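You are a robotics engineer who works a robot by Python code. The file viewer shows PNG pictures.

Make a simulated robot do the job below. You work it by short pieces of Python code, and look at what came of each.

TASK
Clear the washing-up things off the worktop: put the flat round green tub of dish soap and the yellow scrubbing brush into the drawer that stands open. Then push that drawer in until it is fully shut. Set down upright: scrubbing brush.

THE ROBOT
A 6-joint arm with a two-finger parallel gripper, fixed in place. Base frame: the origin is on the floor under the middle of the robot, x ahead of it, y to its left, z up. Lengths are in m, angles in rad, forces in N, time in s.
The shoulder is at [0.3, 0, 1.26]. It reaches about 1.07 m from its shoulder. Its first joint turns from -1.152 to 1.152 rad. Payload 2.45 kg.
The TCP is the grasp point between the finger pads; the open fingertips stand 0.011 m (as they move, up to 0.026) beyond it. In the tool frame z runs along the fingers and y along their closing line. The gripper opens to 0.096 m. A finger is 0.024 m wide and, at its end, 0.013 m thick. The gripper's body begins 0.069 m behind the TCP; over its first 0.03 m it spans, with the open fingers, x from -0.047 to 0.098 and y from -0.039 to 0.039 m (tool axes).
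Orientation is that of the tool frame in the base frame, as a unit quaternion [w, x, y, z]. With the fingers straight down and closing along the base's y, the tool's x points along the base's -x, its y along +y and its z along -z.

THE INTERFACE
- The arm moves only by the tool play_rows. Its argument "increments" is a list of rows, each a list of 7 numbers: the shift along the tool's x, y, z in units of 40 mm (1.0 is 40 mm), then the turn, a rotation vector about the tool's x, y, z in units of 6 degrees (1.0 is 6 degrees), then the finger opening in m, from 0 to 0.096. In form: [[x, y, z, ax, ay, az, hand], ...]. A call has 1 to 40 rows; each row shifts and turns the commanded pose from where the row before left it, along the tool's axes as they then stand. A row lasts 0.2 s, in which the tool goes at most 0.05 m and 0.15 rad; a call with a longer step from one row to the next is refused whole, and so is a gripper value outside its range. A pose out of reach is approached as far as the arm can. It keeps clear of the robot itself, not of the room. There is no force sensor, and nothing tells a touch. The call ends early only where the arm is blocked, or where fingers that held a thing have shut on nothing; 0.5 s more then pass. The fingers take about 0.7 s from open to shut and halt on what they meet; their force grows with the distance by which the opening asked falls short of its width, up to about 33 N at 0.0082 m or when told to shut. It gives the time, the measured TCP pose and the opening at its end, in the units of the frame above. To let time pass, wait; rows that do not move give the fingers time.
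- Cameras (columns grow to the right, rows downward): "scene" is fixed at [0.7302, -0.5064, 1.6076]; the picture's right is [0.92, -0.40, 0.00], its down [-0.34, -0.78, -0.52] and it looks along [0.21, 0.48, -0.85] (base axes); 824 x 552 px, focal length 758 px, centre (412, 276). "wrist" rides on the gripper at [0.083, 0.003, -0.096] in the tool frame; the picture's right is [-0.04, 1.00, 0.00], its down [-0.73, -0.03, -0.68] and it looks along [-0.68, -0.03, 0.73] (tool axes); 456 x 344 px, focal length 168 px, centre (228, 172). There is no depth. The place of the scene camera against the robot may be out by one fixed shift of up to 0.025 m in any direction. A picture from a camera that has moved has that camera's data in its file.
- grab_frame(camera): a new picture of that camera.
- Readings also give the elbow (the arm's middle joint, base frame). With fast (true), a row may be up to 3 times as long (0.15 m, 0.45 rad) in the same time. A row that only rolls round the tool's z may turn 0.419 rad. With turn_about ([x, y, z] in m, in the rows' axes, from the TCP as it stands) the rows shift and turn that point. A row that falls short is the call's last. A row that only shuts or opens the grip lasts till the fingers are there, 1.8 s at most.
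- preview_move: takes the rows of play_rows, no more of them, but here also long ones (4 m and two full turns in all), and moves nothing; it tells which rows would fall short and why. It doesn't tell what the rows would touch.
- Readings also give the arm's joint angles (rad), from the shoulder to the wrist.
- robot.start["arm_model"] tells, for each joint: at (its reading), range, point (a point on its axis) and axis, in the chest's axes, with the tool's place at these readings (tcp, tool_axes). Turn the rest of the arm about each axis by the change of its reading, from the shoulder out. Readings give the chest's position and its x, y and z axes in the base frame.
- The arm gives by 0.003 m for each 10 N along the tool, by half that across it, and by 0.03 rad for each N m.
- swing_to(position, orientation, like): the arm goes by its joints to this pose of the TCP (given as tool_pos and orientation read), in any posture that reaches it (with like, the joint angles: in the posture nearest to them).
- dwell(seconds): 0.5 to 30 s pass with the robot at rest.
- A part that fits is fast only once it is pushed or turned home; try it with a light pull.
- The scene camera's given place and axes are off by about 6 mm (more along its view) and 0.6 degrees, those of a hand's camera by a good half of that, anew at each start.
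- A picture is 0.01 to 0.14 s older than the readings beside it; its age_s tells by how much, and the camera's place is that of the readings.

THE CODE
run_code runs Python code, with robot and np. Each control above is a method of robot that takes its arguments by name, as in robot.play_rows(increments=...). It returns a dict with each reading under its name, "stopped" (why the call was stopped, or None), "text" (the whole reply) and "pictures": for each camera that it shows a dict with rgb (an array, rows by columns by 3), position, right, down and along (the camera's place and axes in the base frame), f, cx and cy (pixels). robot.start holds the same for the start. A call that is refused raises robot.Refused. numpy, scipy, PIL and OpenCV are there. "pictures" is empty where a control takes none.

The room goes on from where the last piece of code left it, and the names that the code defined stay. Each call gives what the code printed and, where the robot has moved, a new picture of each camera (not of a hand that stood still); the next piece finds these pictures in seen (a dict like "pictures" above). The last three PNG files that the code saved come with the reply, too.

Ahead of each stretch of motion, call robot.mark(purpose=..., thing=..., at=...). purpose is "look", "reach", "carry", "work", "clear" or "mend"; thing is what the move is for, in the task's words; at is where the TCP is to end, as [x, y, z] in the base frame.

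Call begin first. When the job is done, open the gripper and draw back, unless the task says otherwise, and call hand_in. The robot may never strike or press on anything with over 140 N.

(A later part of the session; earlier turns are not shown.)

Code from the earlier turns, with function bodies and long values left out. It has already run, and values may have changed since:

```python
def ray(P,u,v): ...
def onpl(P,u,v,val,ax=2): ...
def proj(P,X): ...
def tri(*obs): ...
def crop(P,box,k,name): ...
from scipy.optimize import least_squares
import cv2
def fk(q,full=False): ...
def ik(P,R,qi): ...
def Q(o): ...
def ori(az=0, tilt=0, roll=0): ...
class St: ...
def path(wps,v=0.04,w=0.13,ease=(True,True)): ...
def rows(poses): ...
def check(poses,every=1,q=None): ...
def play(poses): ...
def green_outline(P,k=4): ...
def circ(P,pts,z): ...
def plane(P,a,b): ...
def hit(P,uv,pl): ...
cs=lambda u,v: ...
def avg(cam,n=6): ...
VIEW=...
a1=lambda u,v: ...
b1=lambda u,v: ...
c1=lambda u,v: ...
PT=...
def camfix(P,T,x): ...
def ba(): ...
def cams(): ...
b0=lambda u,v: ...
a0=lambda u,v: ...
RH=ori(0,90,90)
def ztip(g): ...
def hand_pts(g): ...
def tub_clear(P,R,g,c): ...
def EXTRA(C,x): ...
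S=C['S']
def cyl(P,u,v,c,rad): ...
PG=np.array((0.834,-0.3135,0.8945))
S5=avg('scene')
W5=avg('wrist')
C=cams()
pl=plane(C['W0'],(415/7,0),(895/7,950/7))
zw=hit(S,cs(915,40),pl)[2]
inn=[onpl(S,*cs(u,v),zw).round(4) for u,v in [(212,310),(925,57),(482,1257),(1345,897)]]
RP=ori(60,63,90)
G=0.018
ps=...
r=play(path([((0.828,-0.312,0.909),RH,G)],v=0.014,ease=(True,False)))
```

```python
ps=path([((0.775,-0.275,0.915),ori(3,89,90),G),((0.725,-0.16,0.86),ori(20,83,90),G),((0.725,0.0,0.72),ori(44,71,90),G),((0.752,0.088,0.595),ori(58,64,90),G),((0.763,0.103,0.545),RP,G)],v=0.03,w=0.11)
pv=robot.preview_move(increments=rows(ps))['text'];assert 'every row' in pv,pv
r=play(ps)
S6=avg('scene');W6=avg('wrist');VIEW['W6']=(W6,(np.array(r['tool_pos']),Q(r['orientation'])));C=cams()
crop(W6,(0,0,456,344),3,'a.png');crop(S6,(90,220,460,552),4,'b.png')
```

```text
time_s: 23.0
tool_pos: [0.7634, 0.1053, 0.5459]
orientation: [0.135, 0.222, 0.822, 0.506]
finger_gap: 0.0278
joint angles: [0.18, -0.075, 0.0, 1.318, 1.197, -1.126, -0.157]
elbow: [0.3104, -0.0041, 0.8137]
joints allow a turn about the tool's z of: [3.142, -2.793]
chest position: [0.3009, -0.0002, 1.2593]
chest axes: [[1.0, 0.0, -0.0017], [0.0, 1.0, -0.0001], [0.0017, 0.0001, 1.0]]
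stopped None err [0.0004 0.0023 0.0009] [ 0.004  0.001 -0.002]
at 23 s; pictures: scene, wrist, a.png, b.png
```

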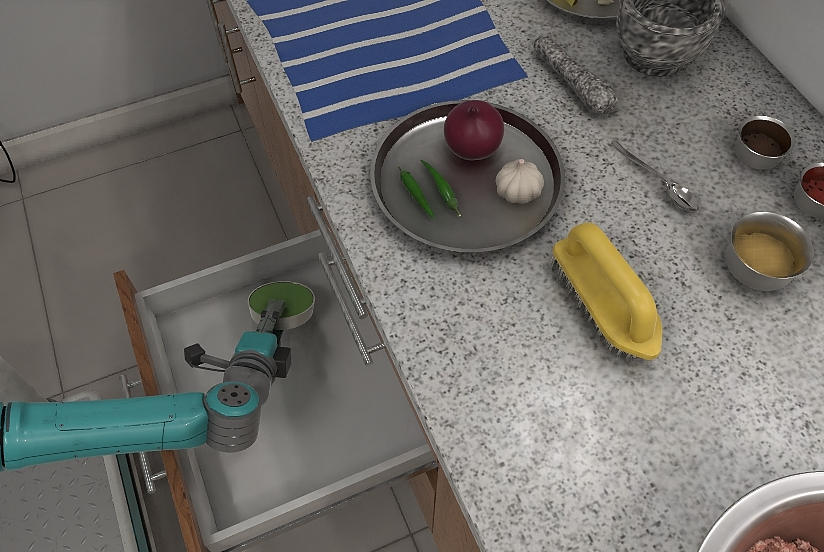

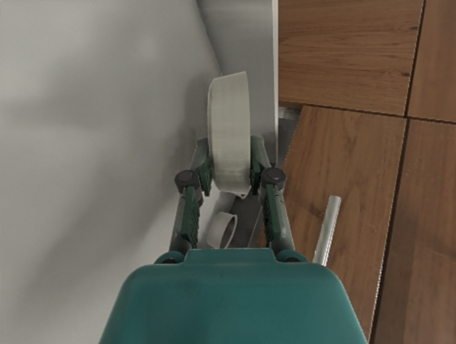

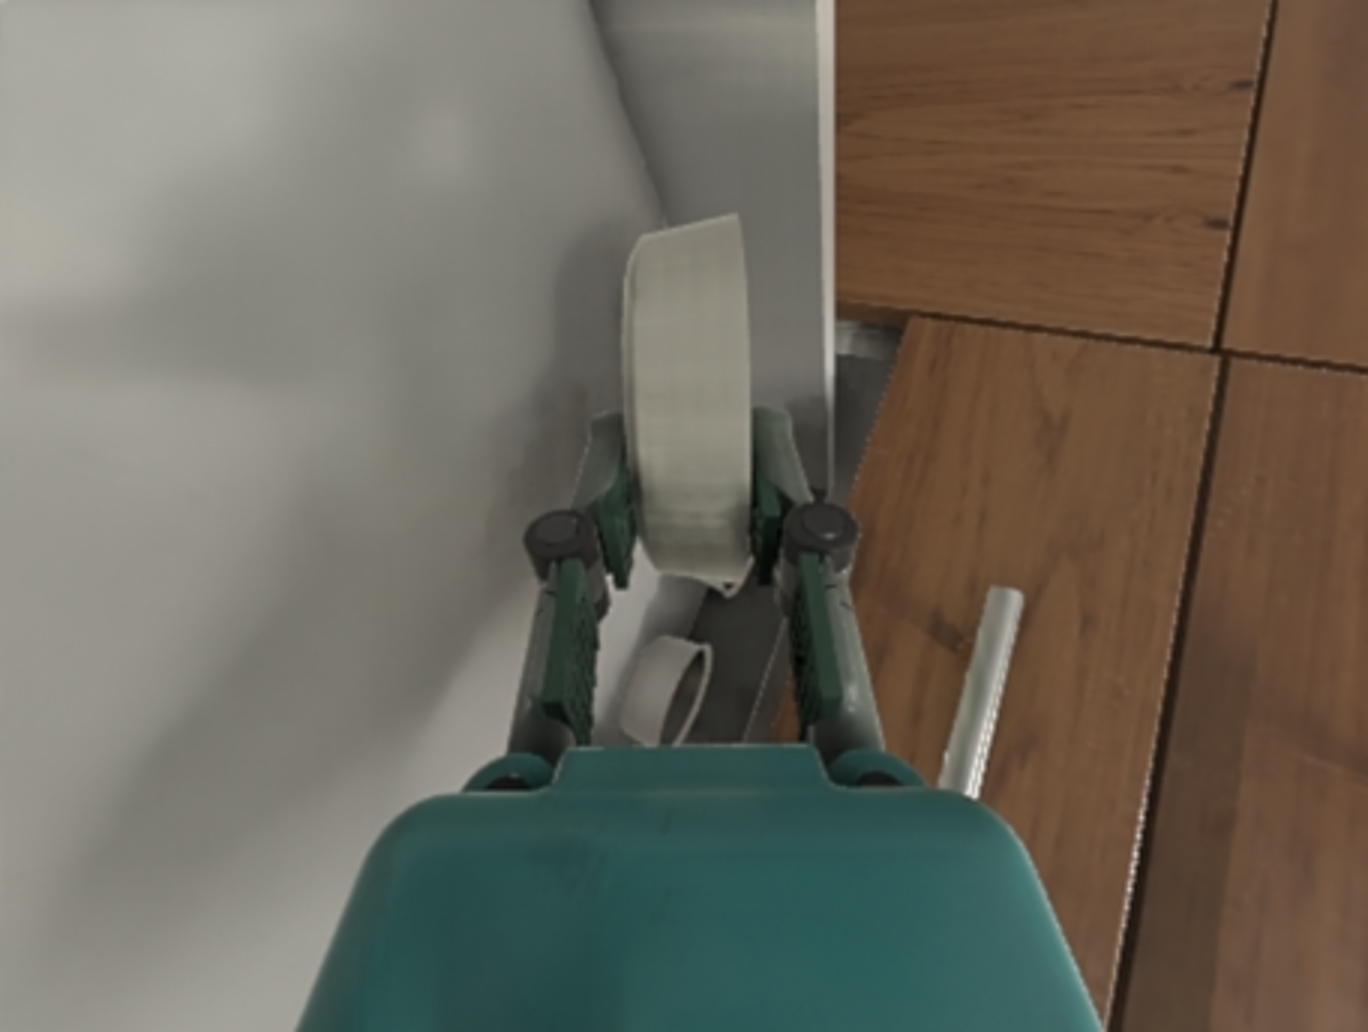

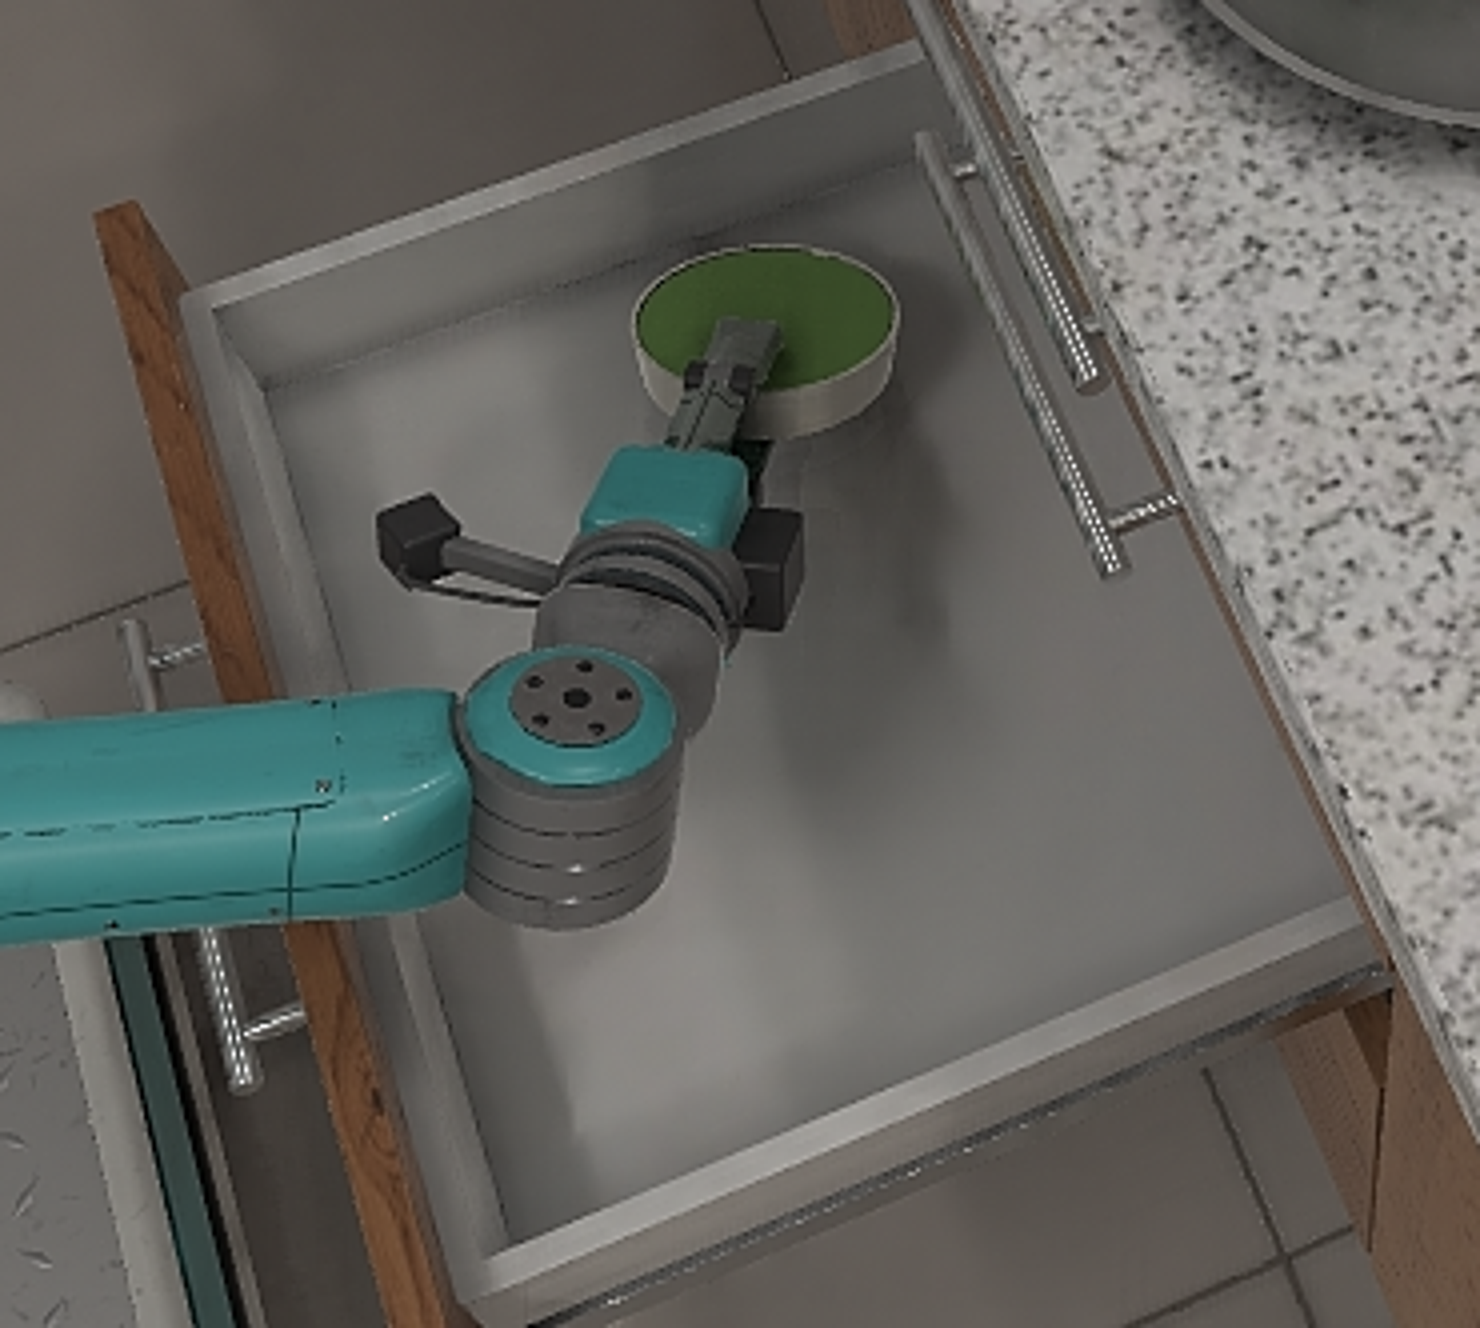

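```python
w=lambda u,v:(u/3,v/3)
PT['seamA']=[('W0',730/7,1170/7),('W6',*w(1222,352))]
PT['seamB']=[('W0',910/7,953/7),('W6',*w(908,317))]
PT['hend']=[('W0',338/7,968/7),('W6',*w(1007,591)),('S',280+243/6,170+503/6)]
o=ba();XC=o.x;C=cams();S=C['S']
print(dict(zip(PT,XC[19:].reshape(-1,3).round(4).tolist())))
pl=plane(C['W6'],w(590,0),w(668,220))
print('floor',[hit(S,cs(u,v),pl).round(4) for u,v in [(265,391),(600,270),(915,158)]])
pl=plane(C['W6'],w(816,0),w(826,400))
print('wall top inner',[hit(S,cs(u,v),pl).round(4) for u,v in [(212,310),(925,57)]])
print('rail',[onpl(C['W6'],*w(u,v),x,0).round(4) for u,v,x in [(770,735,0.895),(745,740,0.913),(785,620,0.913)]])
print('bowl',onpl(C['W6'],*w(622,700),0.465))
crop(W6,(180,150,300,260),10,'a.png')
```

```text
cam [ 0.0107  0.0044  0.0022 -0.0007  0.0052  0.0019 -0.0025 -0.0005 -0.0009  0.0042 -0.0063 -0.0008]
zt xe h tub [ 0.0213  0.8619  0.8777  0.9463 -0.3131  0.9085  0.0507] [0.0011 0.0008 0.0006 0.0008 0.0006 0.0006 0.0003] rms 0.5 max 1.9
{'garlic': [1.0768, -0.0338, 0.9363], 'onion': [1.0516, 0.0428, 0.961], 'chtip': [0.9644, -0.0411, 0.8986], 'chstem': [0.9965, -0.0448, 0.8903], 't3': [0.8874, 0.2837, 0.8818], 't4': [0.8909, 0.3351, 0.8815], 't5': [0.8879, 0.3863, 0.8813], 'tile': [0.8745, 1.0353, -0.0001], 'btip': [1.0956, -0.2962, 0.9092], 'seamA': [0.898, 0.2846, 0.7062], 'seamB': [0.8993, 0.282, 0.5703], 'hend': [0.8601, 0.1349, 0.639]}
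floor [array([0.5796, 0.2373, 0.4676]), array([0.7284, 0.2369, 0.469 ]), array([0.874 , 0.2347, 0.4718])]
wall top inner [array([0.5785, 0.2375, 0.5379]), array([0.8877, 0.2394, 0.5368])]
rail [array([0.895 , 0.0489, 0.5712]), array([0.913 , 0.0401, 0.5593]), array([0.913 , 0.1015, 0.5587])]
bowl [0.98516005 0.02047577 0.465     ]
at 23 s; pictures: a.png
```

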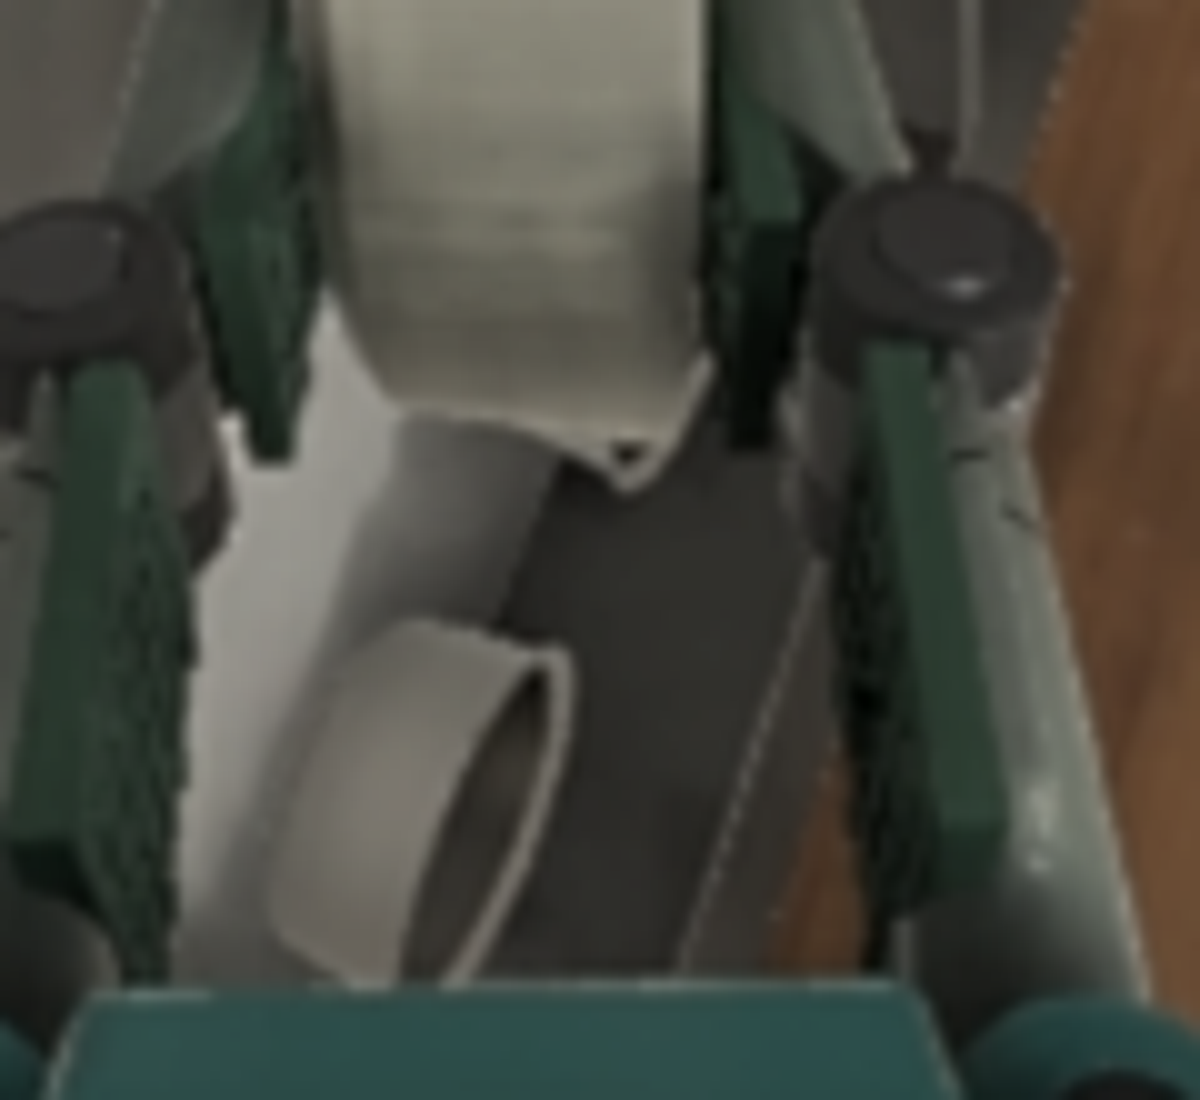

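```python
PP=np.array((0.765,0.106,0.520))
ps=path([(PP,RP,G)],v=0.012)
robot.mark(purpose='carry',thing='tub of dish soap',at=PP.tolist())
r=play(ps+[(PP,RP,0.032),(PP,RP,0.044),(PP,RP,0.056)])
S7=avg('scene');W7=avg('wrist');VIEW['W7']=(W7,(np.array(r['tool_pos']),Q(r['orientation'])));C=cams()
crop(W7,(100,30,340,280),5,'a.png')
```

```text
time_s: 25.6
tool_pos: [0.7658, 0.1077, 0.5203]
orientation: [0.134, 0.223, 0.822, 0.507]
finger_gap: 0.0559
joint angles: [0.173, -0.038, 0.0, 1.21, 1.23, -1.094, -0.229]
elbow: [0.3257, -0.0013, 0.8137]
joints allow a turn about the tool's z of: [3.142, -2.793]
chest position: [0.3009, -0.0002, 1.2593]
chest axes: [[1.0, 0.0, -0.0017], [0.0, 1.0, -0.0001], [0.0017, 0.0001, 1.0]]
stopped None err [0.0008 0.0017 0.0003] [ 0.007  0.003 -0.003]
at 26 s; pictures: scene, wrist, a.png
```

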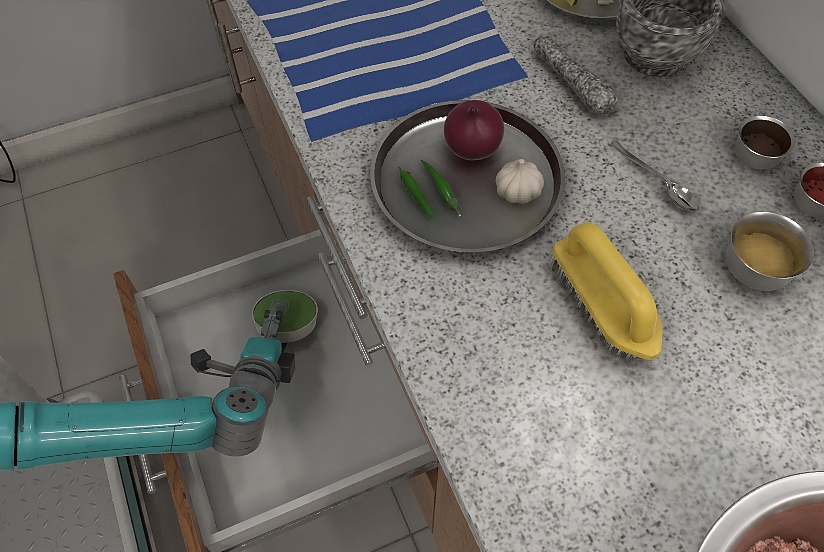

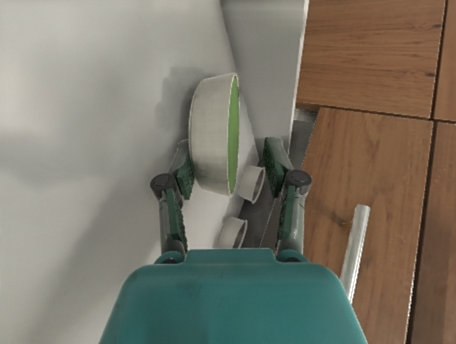

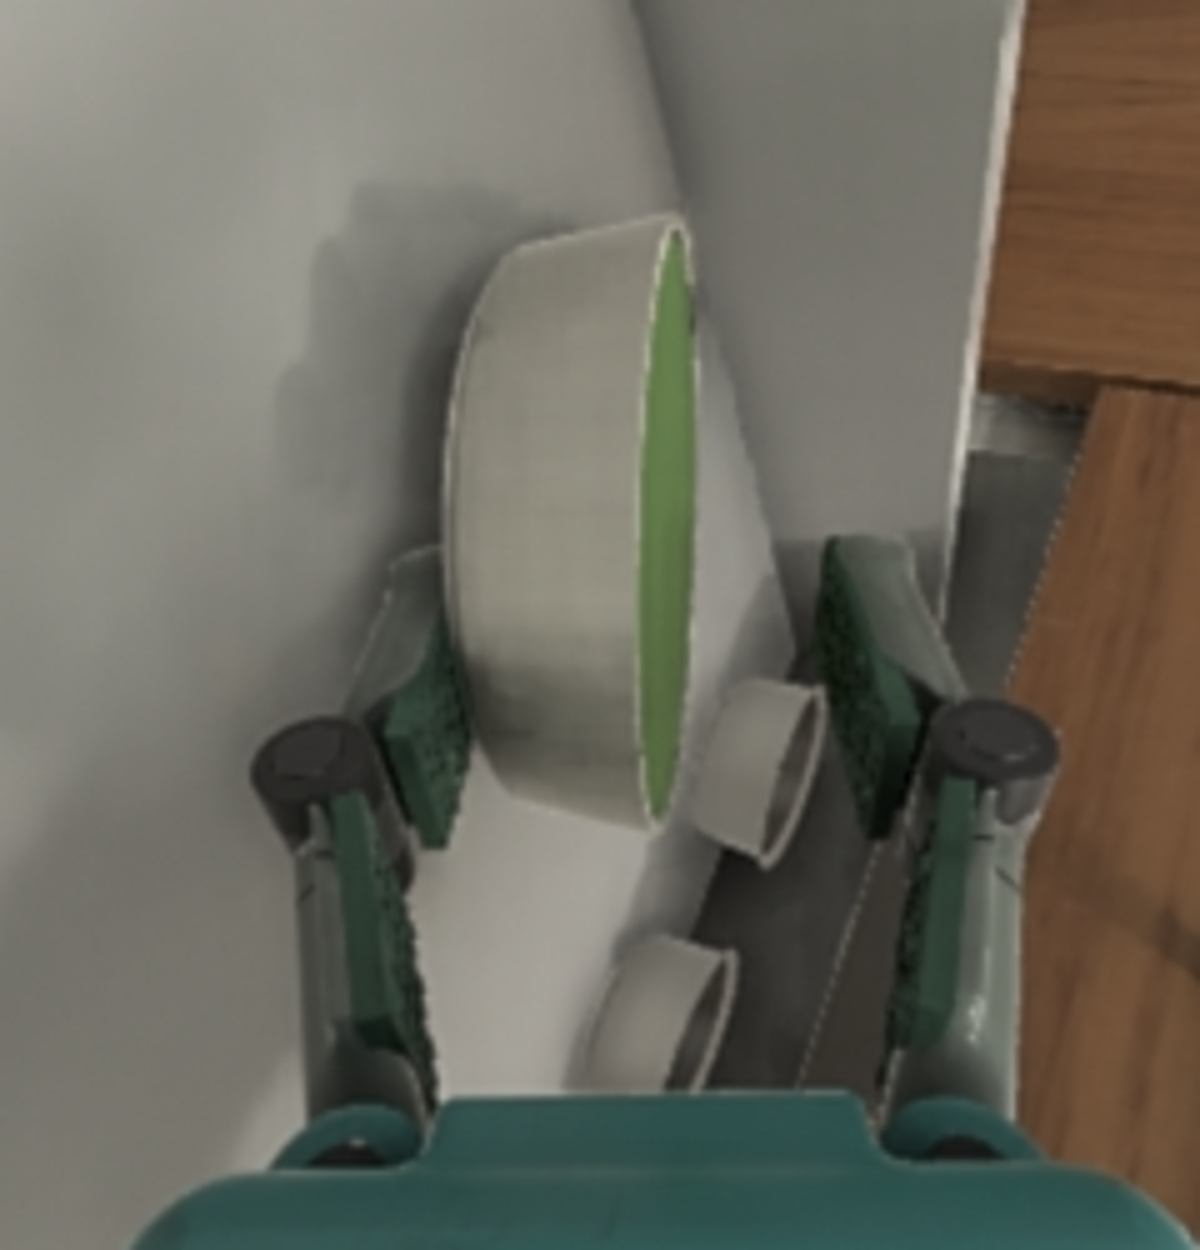

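```python
a7=lambda u,v:(100+u/5,30+v/5)
Sx=dict(S);Sx['rgb']=S7['rgb'].copy();Sx['rgb'][:250]=0
gs=green_outline(Sx);hull=cv2.convexHull(gs.astype(np.float32))[:,0]
hull=[p for p in hull if not(258<p[0]<284 and p[1]>322)]
obs=[(S,u,v,0.0508) for u,v in hull]+[(C['W7'],*a7(u,v),0.053) for u,v in [(676,219),(655,290),(644,420),(638,560),(640,720),(654,826),(680,750),(695,600),(700,420),(695,290)]]
def f(x):
    n=np.array([x[3],x[4],1]);n/=np.linalg.norm(n);e1=np.cross(n,[1,0,0]);e1/=np.linalg.norm(e1);e2=np.cross(n,e1);t=np.linspace(0,2*np.pi,2000)
    R=[]
    for P,u,v,rad in obs:
        X=x[:3]+rad*(np.outer(np.cos(t),e1)+np.outer(np.sin(t),e2));R.append(np.linalg.norm(proj(P,X).T-(u,v),axis=1).min())
    return R
of=least_squares(f,[0.787,0.145,0.508,0.18,0.32],x_scale=[.001]*3+[.02]*2,diff_step=1e-4);x=of.x;tl=np.arctan(np.hypot(x[3],x[4]))
print(x.round(4),np.degrees(tl),of.fun.max(),'lowest',x[2]-0.029*np.cos(tl)-0.045*np.sin(tl))
pl=plane(C['W6'],(180+68,150+97),(180+81.8,150+56.5))
print('rail',[hit(C['W7'],a7(u,v),pl).round(3) for u,v in [(803,1080),(878,850)]],onpl(C['W7'],*a7(803,1080),0.917,0))
print('tip outer z',(np.array(r['tool_pos'])+RP.apply([0,-0.028-0.013,0.0213]))[2])
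```

```text
[0.7828 0.1377 0.5082 0.1806 0.3455] 21.29799292800705 2.2585700613610533 lowest 0.46484364693365565
rail [array([1.073, 0.035, 0.539]), array([1.073, 0.147, 0.538])] [0.917      0.05031267 0.54928923]
tip outer z 0.47409873486382453
at 26 s; pictures: none, as the robot has not moved
```

```python
Ft=np.array([0,-0.041,0.0213]);F0=PP+RP.apply(Ft);dv=np.array([np.cos(np.radians(60)),np.sin(np.radians(60)),0])
def at(back,dz,tilt):
    R=ori(60,tilt,90);return (F0-dv*back+[0,0,dz]-R.apply(Ft),R,0.056)
ps=path([at(0.014,-0.001,58),at(0.03,-0.001,54),at(0.05,0.002,51)],v=0.008,w=0.05)
check(ps,2)
pv=robot.preview_move(increments=rows(ps))['text'];assert 'every row' in pv,pv
robot.mark(purpose='clear',thing='tub of dish soap',at=ps[-1][0].round(4).tolist())
r=play(ps)
S8=avg('scene');W8=avg('wrist');VIEW['W8']=(W8,(np.array(r['tool_pos']),Q(r['orientation'])));C=cams()
crop(W8,(100,0,340,280),4,'a.png')
```

```text
0 [0.764 0.105 0.52 ] q [ 0.17 -0.04  1.21  1.21 -1.09 -0.22] marg 0.91 dq 0.02 e 0.000 elb [ 0.32 -0.    0.81] wr [ 0.67 -0.06  0.62]
2 [0.759 0.096 0.519] q [ 0.18 -0.05  1.27  1.1  -1.1  -0.13] marg 0.91 dq 0.06 e 0.000 elb [ 0.32 -0.    0.81] wr [ 0.67 -0.07  0.64]
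4 [0.752 0.084 0.519] q [ 0.19 -0.07  1.33  1.   -1.12 -0.07] marg 0.89 dq 0.04 e 0.000 elb [ 0.31 -0.    0.81] wr [ 0.66 -0.07  0.65]
6 [0.746 0.073 0.52 ] q [ 0.21 -0.09  1.36  0.95 -1.15 -0.04] marg 0.86 dq 0.02 e 0.000 elb [ 0.3  -0.    0.81] wr [ 0.66 -0.08  0.66]
7 [0.745 0.071 0.521] q [ 0.21 -0.09  1.37  0.95 -1.15 -0.04] marg 0.86 dq 0.01 e 0.000 elb [ 0.3  -0.    0.81] wr [ 0.66 -0.08  0.66]
time_s: 27.5
tool_pos: [0.7448, 0.0711, 0.5228]
orientation: [0.111, 0.233, 0.87, 0.419]
finger_gap: 0.0559
joint angles: [0.215, -0.093, 0.0, 1.375, 0.951, -1.155, -0.045]
elbow: [0.2999, -0.0027, 0.8085]
joints allow a turn about the tool's z of: [2.967, -2.967]
chest position: [0.3009, -0.0002, 1.2593]
chest axes: [[1.0, 0.0, -0.0016], [0.0, 1.0, -0.0001], [0.0016, 0.0001, 1.0]]
stopped None err [-0.      0.0001  0.0017] [ 0.007 -0.002  0.001]
at 28 s; pictures: scene, wrist, a.png
```

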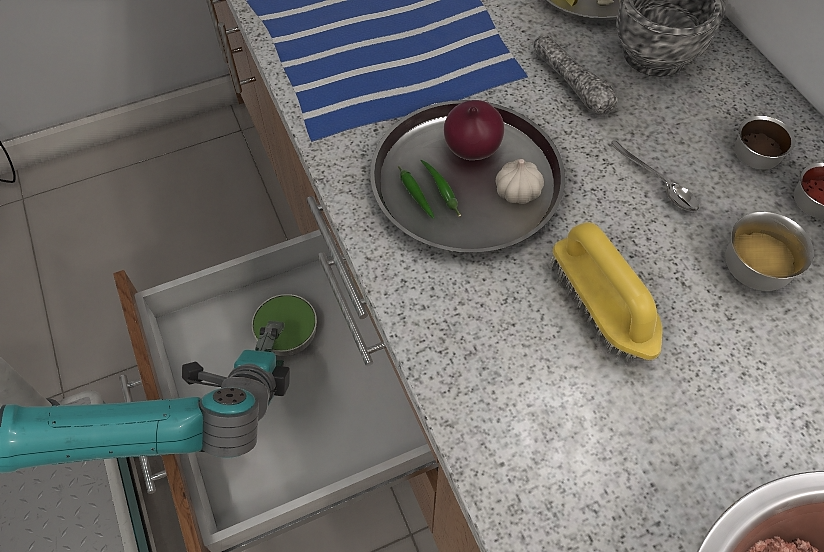

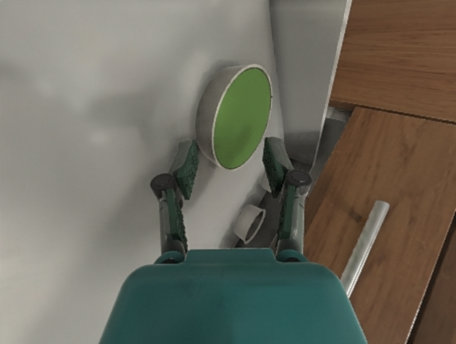

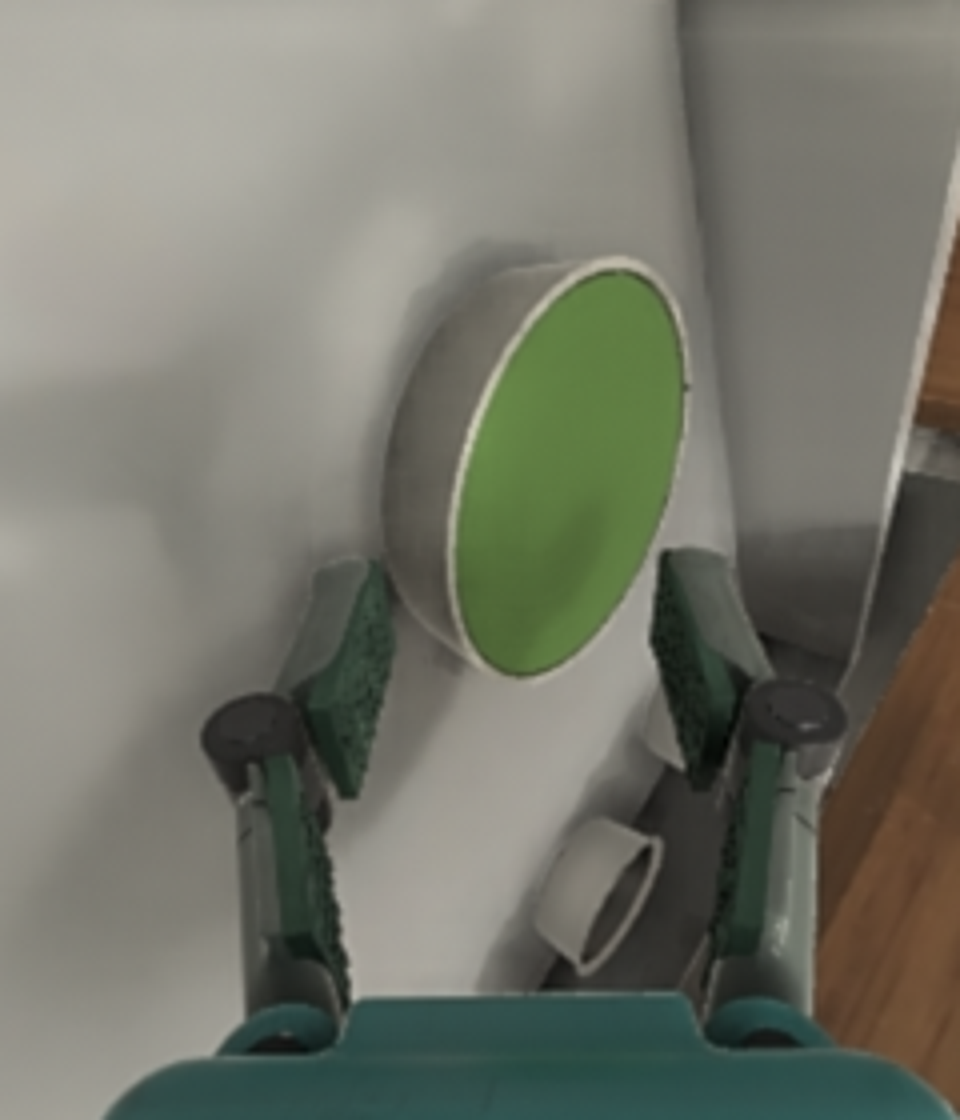

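```python
g8=green_outline(W8)[::12]
Sx=dict(S);Sx['rgb']=S8['rgb'].copy();Sx['rgb'][:250]=0
gs=cv2.convexHull(green_outline(Sx).astype(np.float32))[:,0]
for z in (0.490,0.494,0.498): print(z,circ(C['W8'],g8,z),circ(S,gs,z))
RB=ori(4,0,90);PB=np.array([1.0905,-0.210,0.958])
ps=path([((0.738,0.035,0.61),ori(48,50,90),0.056),((0.765,-0.055,0.84),ori(15,48,85),0.06),((0.855,-0.13,0.985),ori(0,40,86),0.06),((1.01,-0.19,1.035),ori(0,16,87),0.06),((1.078,-0.208,1.025),ori(3,3,90),0.06),((1.0905,-0.210,1.0),RB,0.06)],v=0.042,w=0.12)
q=check(ps,2);print(robot.preview_move(increments=rows(ps+[(PB,RB,0.06)]))['text'])
def env_clear(P,R,g,extra=None):
    X=P+R.apply(hand_pts(g) if extra is None else np.r_[hand_pts(g),extra])
    return float(np.hypot(np.maximum(0.85-X[:,0],0),np.maximum(X[:,2]-0.878,0)).min().round(3))
print([env_clear(*p) for p in ps])
```

```text
0.49 (array([0.7786, 0.1293, 0.0507]), np.float64(0.0003)) (array([0.7768, 0.1286, 0.0493]), np.float64(0.0006))
0.494 (array([0.7724, 0.1259, 0.0485]), np.float64(0.0003)) (array([0.7767, 0.1264, 0.0491]), np.float64(0.0006))
0.498 (array([0.7663, 0.1225, 0.0464]), np.float64(0.0003)) (array([0.7765, 0.1241, 0.049 ]), np.float64(0.0006))
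0 [0.743 0.065 0.536] q [ 0.22 -0.11  1.44  0.93 -1.16  0.01] marg 0.85 dq 0.06 e 0.000 elb [0.29 0.   0.81] wr [ 0.65 -0.08  0.68]
2 [0.738 0.038 0.603] q [ 0.27 -0.21  1.7   0.84 -1.18  0.24] marg 0.83 dq 0.14 e 0.000 elb [0.25 0.01 0.82] wr [ 0.63 -0.09  0.75]
4 [0.741 0.009 0.679] q [ 0.3  -0.26  1.94  0.73 -1.2   0.48] marg 0.63 dq 0.12 e 0.000 elb [0.23 0.02 0.82] wr [ 0.61 -0.09  0.82]
6 [ 0.749 -0.02   0.754] q [ 0.3  -0.26  2.13  0.59 -1.23  0.73] marg 0.43 dq 0.12 e 0.000 elb [0.23 0.02 0.82] wr [ 0.6  -0.09  0.9 ]
8 [ 0.762 -0.05   0.828] q [ 0.31 -0.19  2.28  0.44 -1.36  0.96] marg 0.29 dq 0.11 e 0.000 elb [0.26 0.01 0.82] wr [ 0.6  -0.1   0.97]
10 [ 0.786 -0.081  0.898] q [ 0.31 -0.02  2.34  0.34 -1.58  1.16] marg 0.22 dq 0.11 e 0.000 elb [ 0.33 -0.01  0.81] wr [ 0.63 -0.11  1.05]
12 [ 0.827 -0.113  0.96 ] q [ 0.31  0.2   2.3   0.25 -1.79  1.3 ] marg 0.22 dq 0.12 e 0.000 elb [ 0.42 -0.04  0.83] wr [ 0.68 -0.12  1.12]
14 [ 0.886 -0.146  1.003] q [ 0.3   0.44  2.12  0.17 -1.94  1.33] marg 0.07 dq 0.12 e 0.000 elb [ 0.51 -0.07  0.87] wr [ 0.76 -0.14  1.18]
15 [ 0.921 -0.16   1.017] q [ 0.3   0.57  1.97  0.15 -2.01  1.32] marg 0.00 dq 0.15 e 0.000 elb [ 0.56 -0.08  0.91] wr [ 0.81 -0.16  1.21]
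16 [ 0.958 -0.173  1.028] q [ 0.29  0.69  1.79  0.13 -2.05  1.31] marg -0.05 dq 0.18 e 0.000 elb [ 0.6  -0.09  0.94] wr [ 0.86 -0.17  1.23]
17 [ 0.996 -0.186  1.034] q [ 0.29  0.82  1.57  0.1  -2.07  1.29] marg -0.07 dq 0.22 e 0.000 elb [ 0.64 -0.1   0.99] wr [ 0.93 -0.19  1.24]
18 [ 1.033 -0.197  1.034] q [ 0.28  0.95  1.31  0.07 -2.06  1.28] marg -0.05 dq 0.26 e 0.000 elb [ 0.67 -0.11  1.03] wr [ 0.99 -0.2   1.25]
19 [ 1.068 -0.206  1.029] q [ 0.27  1.09  1.    0.03 -2.    1.26] marg 0.01 dq 0.31 e 0.000 elb [ 0.7  -0.11  1.09] wr [ 1.05 -0.21  1.25]
20 [ 1.086 -0.209  1.013] q [ 0.26  1.18  0.76  0.01 -1.92  1.25] marg 0.08 dq 0.24 e 0.000 elb [ 0.71 -0.11  1.13] wr [ 1.08 -0.21  1.23]
21 [ 1.09 -0.21  1.  ] q [ 0.26  1.21  0.68  0.   -1.88  1.24] marg 0.13 dq 0.09 e 0.000 elb [ 0.72 -0.11  1.14] wr [ 1.09 -0.21  1.22]
would fall short: row 17, 18, 19, 20 (row 17: joint 5 at its end (1 is at the shoulder); short by 0.03 m and 0.087 rad; another posture of the arm reaches the last pose)
[0.074, 0.075, 0.075, 0.072, 0.068, 0.063, 0.057, 0.05, 0.043, 0.033, 0.038, 0.053, 0.055, 0.065, 0.082, 0.099, 0.113, 0.123, 0.127, 0.126, 0.114, 0.101]
at 28 s; pictures: scene, wrist
```

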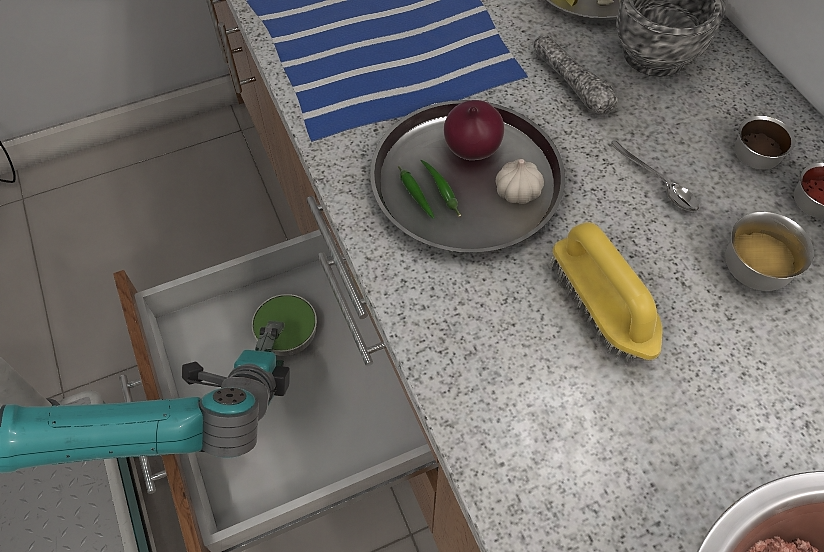

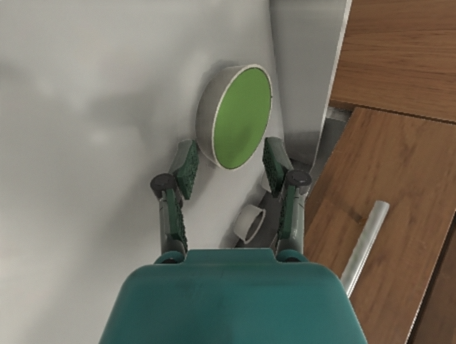

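```python
ps=path([((0.738,0.035,0.61),ori(48,50,90),0.056),((0.762,-0.055,0.84),ori(15,48,87),0.06),((0.855,-0.135,0.982),ori(0,41,88),0.06),((1.0,-0.19,1.025),ori(0,22,88),0.06),((1.072,-0.207,1.02),ori(3,6,90),0.06),((1.0905,-0.210,0.997),RB,0.06)],v=0.04,w=0.09)
pv=robot.preview_move(increments=rows(ps+[(PB,RB,0.06)]))['text'];assert 'every row' in pv,pv
q=check(ps[-10:],1,q=np.array([0.3,0.2,0,2.3,0.25,-1.8,1.3]))
robot.mark(purpose='reach',thing='scrubbing brush',at=PB.tolist())
r=play(ps)
S9=avg('scene');W9=avg('wrist');VIEW['W9']=(W9,(np.array(r['tool_pos']),Q(r['orientation'])));C=cams()
crop(W9,(80,0,380,280),4,'a.png');crop(S9,(230,270,340,380),10,'b.png')
```

```text
0 [ 0.873 -0.145  0.992] q [ 0.32  0.37  2.17  0.19 -1.87  1.35] marg 0.14 dq 0.17 e 0.000 elb [ 0.49 -0.06  0.86] wr [ 0.73 -0.14  1.16]
1 [ 0.907 -0.159  1.005] q [ 0.31  0.49  2.04  0.17 -1.93  1.35] marg 0.08 dq 0.13 e 0.000 elb [ 0.53 -0.08  0.89] wr [ 0.78 -0.16  1.19]
2 [ 0.943 -0.172  1.016] q [ 0.31  0.6   1.89  0.16 -1.97  1.34] marg 0.04 dq 0.15 e 0.000 elb [ 0.57 -0.09  0.92] wr [ 0.83 -0.17  1.21]
3 [ 0.978 -0.184  1.023] q [ 0.3   0.71  1.72  0.14 -2.    1.32] marg 0.01 dq 0.17 e 0.000 elb [ 0.61 -0.1   0.95] wr [ 0.88 -0.18  1.22]
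4 [ 1.008 -0.192  1.025] q [ 0.3   0.81  1.54  0.11 -2.01  1.3 ] marg 0.00 dq 0.18 e 0.000 elb [ 0.63 -0.1   0.98] wr [ 0.93 -0.19  1.23]
5 [ 1.034 -0.199  1.024] q [ 0.29  0.9   1.36  0.09 -2.01  1.29] marg 0.00 dq 0.18 e 0.000 elb [ 0.66 -0.11  1.02] wr [ 0.97 -0.2   1.24]
6 [ 1.056 -0.204  1.022] q [ 0.28  1.    1.17  0.06 -1.99  1.28] marg 0.01 dq 0.19 e 0.000 elb [ 0.68 -0.11  1.05] wr [ 1.02 -0.2   1.24]
7 [ 1.075 -0.207  1.019] q [ 0.27  1.1   0.96  0.03 -1.96  1.26] marg 0.04 dq 0.22 e 0.000 elb [ 0.7  -0.11  1.09] wr [ 1.05 -0.21  1.24]
8 [ 1.086 -0.209  1.006] q [ 0.26  1.16  0.78  0.01 -1.91  1.25] marg 0.09 dq 0.18 e 0.000 elb [ 0.71 -0.11  1.12] wr [ 1.08 -0.21  1.23]
9 [ 1.09  -0.21   0.997] q [ 0.26  1.2   0.67  0.   -1.88  1.24] marg 0.13 dq 0.11 e 0.000 elb [ 0.71 -0.11  1.14] wr [ 1.09 -0.21  1.22]
time_s: 33.3
tool_pos: [1.09, -0.2107, 0.9969]
orientation: [-0.001, 0.683, 0.73, 0.002]
finger_gap: 0.0587
joint angles: [0.262, 1.192, 0.0, 0.703, 0.005, -1.895, 1.244]
elbow: [0.7146, -0.111, 1.1318]
joints allow a turn about the tool's z of: [1.745, -4.189]
chest position: [0.3015, -0.0006, 1.2592]
chest axes: [[1.0, 0.0, -0.0021], [0.0, 1.0, 0.0003], [0.0021, -0.0003, 1.0]]
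stopped None err [-0.0005 -0.0007 -0.0001] [ 0.004 -0.001 -0.003]
at 33 s; pictures: scene, wrist, a.png, b.png
```

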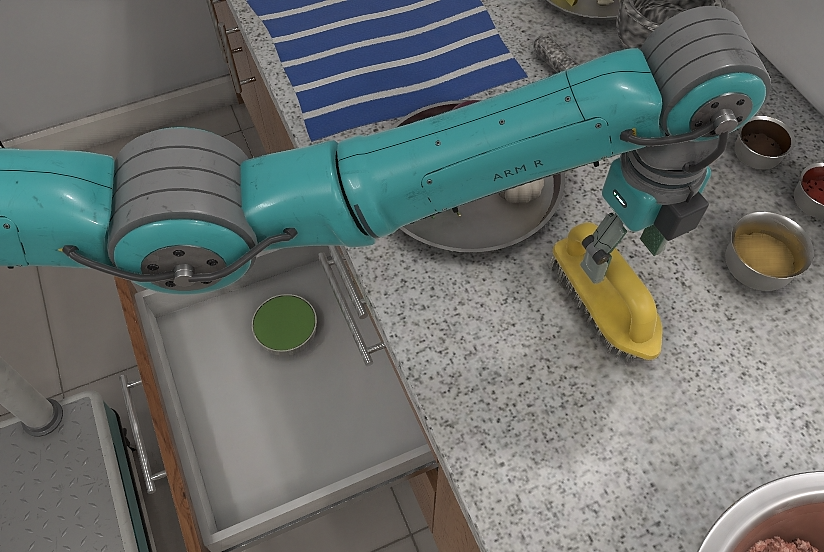

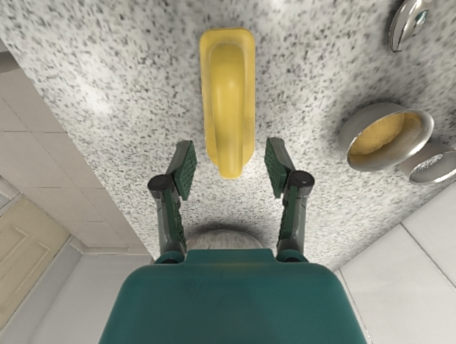

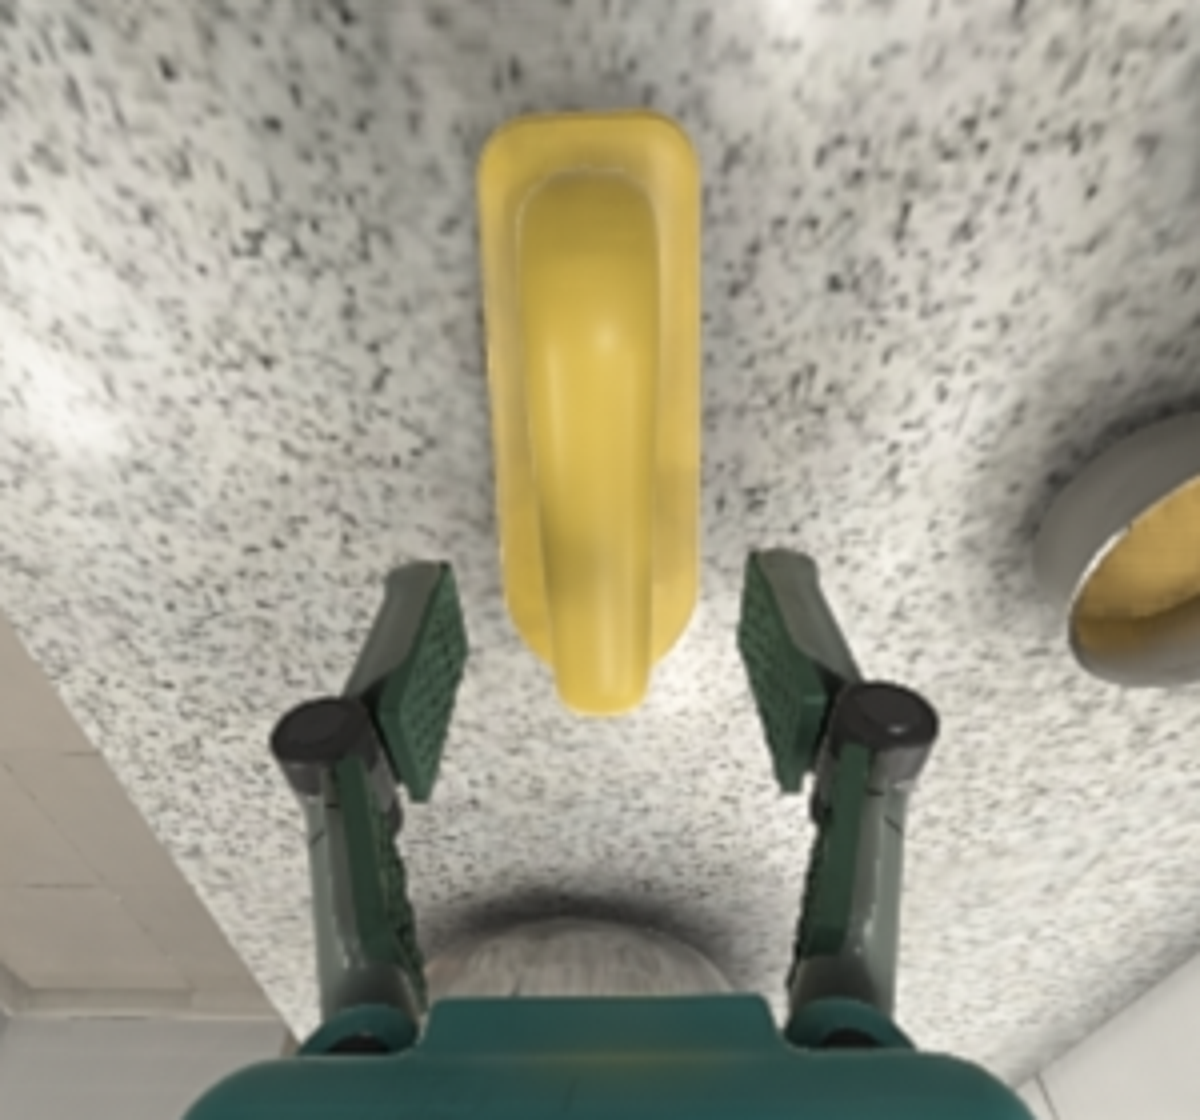

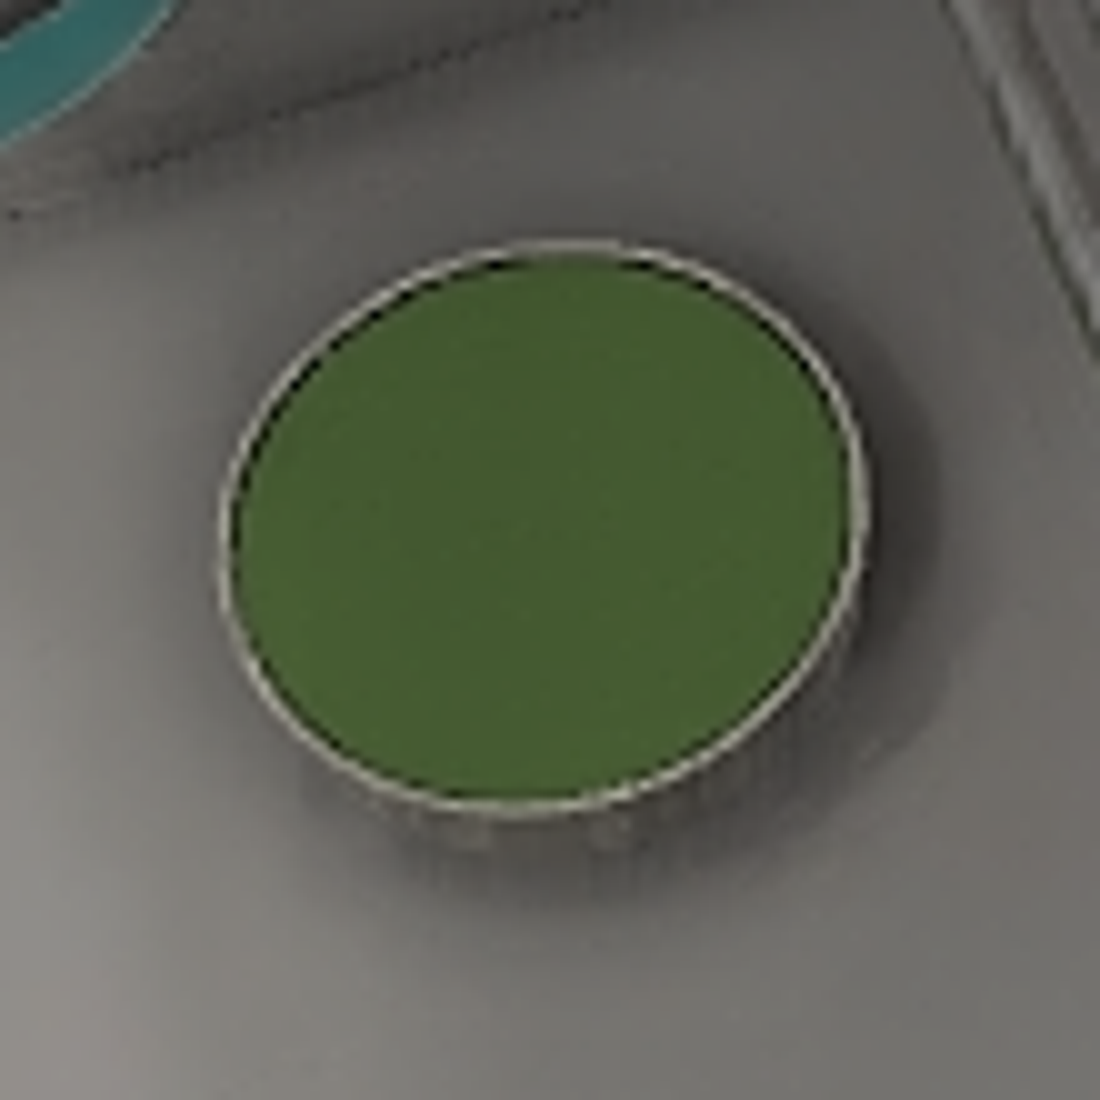

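```python
a9=lambda u,v:(80+u/4,v/4)
print([onpl(C['W9'],*a9(u,v),0.955).round(4) for u,v in [(524,340),(660,340),(552,650),(650,650)]])
rim9=[(230+u/10,270+v/10) for u,v in [(224,540),(280,392),(400,288),(565,246),(720,280),(822,375),(861,510),(812,655),(690,762),(520,809),(360,775),(255,680)]]
rim8=[(100+u/4,v/4) for u,v in [(620,263),(560,290),(500,370),(460,470),(451,560),(468,640),(522,680),(590,640),(675,480),(687,370),(668,290)]]
for z in (0.490,0.494): print(z,circ(S,rim9,z),circ(C['W8'],rim8,z))
print(circ(S,[b0(u,v) for u,v in [(193,530),(560,195),(965,600),(620,932),(300,300),(850,840)]],0.9075))
ps=path([(PB,RB,0.048)],v=0.018)+[(PB,RB,0.03),(PB,RB,0.012),(PB,RB,0.012)]
robot.mark(purpose='reach',thing='scrubbing brush',at=PB.tolist())
r=play(ps);rg=r
S10=avg('scene');W10=avg('wrist');crop(W10,(80,0,380,280),4,'a.png')
```

```text
[array([ 1.0729, -0.1626,  0.955 ]), array([ 1.0987, -0.162 ,  0.955 ]), array([ 1.077 , -0.2382,  0.955 ]), array([ 1.103 , -0.2376,  0.955 ])]
0.49 (array([0.7768, 0.1289, 0.053 ]), np.float64(0.0003)) (array([0.7795, 0.1301, 0.0536]), np.float64(0.0006))
0.494 (array([0.7766, 0.1266, 0.0529]), np.float64(0.0003)) (array([0.7733, 0.1266, 0.0513]), np.float64(0.0005))
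(array([ 0.9465, -0.313 ,  0.0527]), np.float64(0.0005))
time_s: 35.8
tool_pos: [1.0911, -0.2119, 0.958]
orientation: [0.0, 0.683, 0.73, 0.001]
finger_gap: 0.025
joint angles: [0.264, 1.154, 0.0, 0.684, 0.003, -1.834, 1.243]
elbow: [0.7077, -0.1104, 1.1178]
joints allow a turn about the tool's z of: [1.745, -4.189]
chest position: [0.3015, -0.0006, 1.2592]
chest axes: [[1.0, 0.0, -0.0021], [0.0, 1.0, 0.0002], [0.0021, -0.0002, 1.0]]
stopped None err [ 0.0006 -0.0019  0.    ] [ 0.001 -0.001 -0.003]
at 36 s; pictures: scene, wrist, a.png
```

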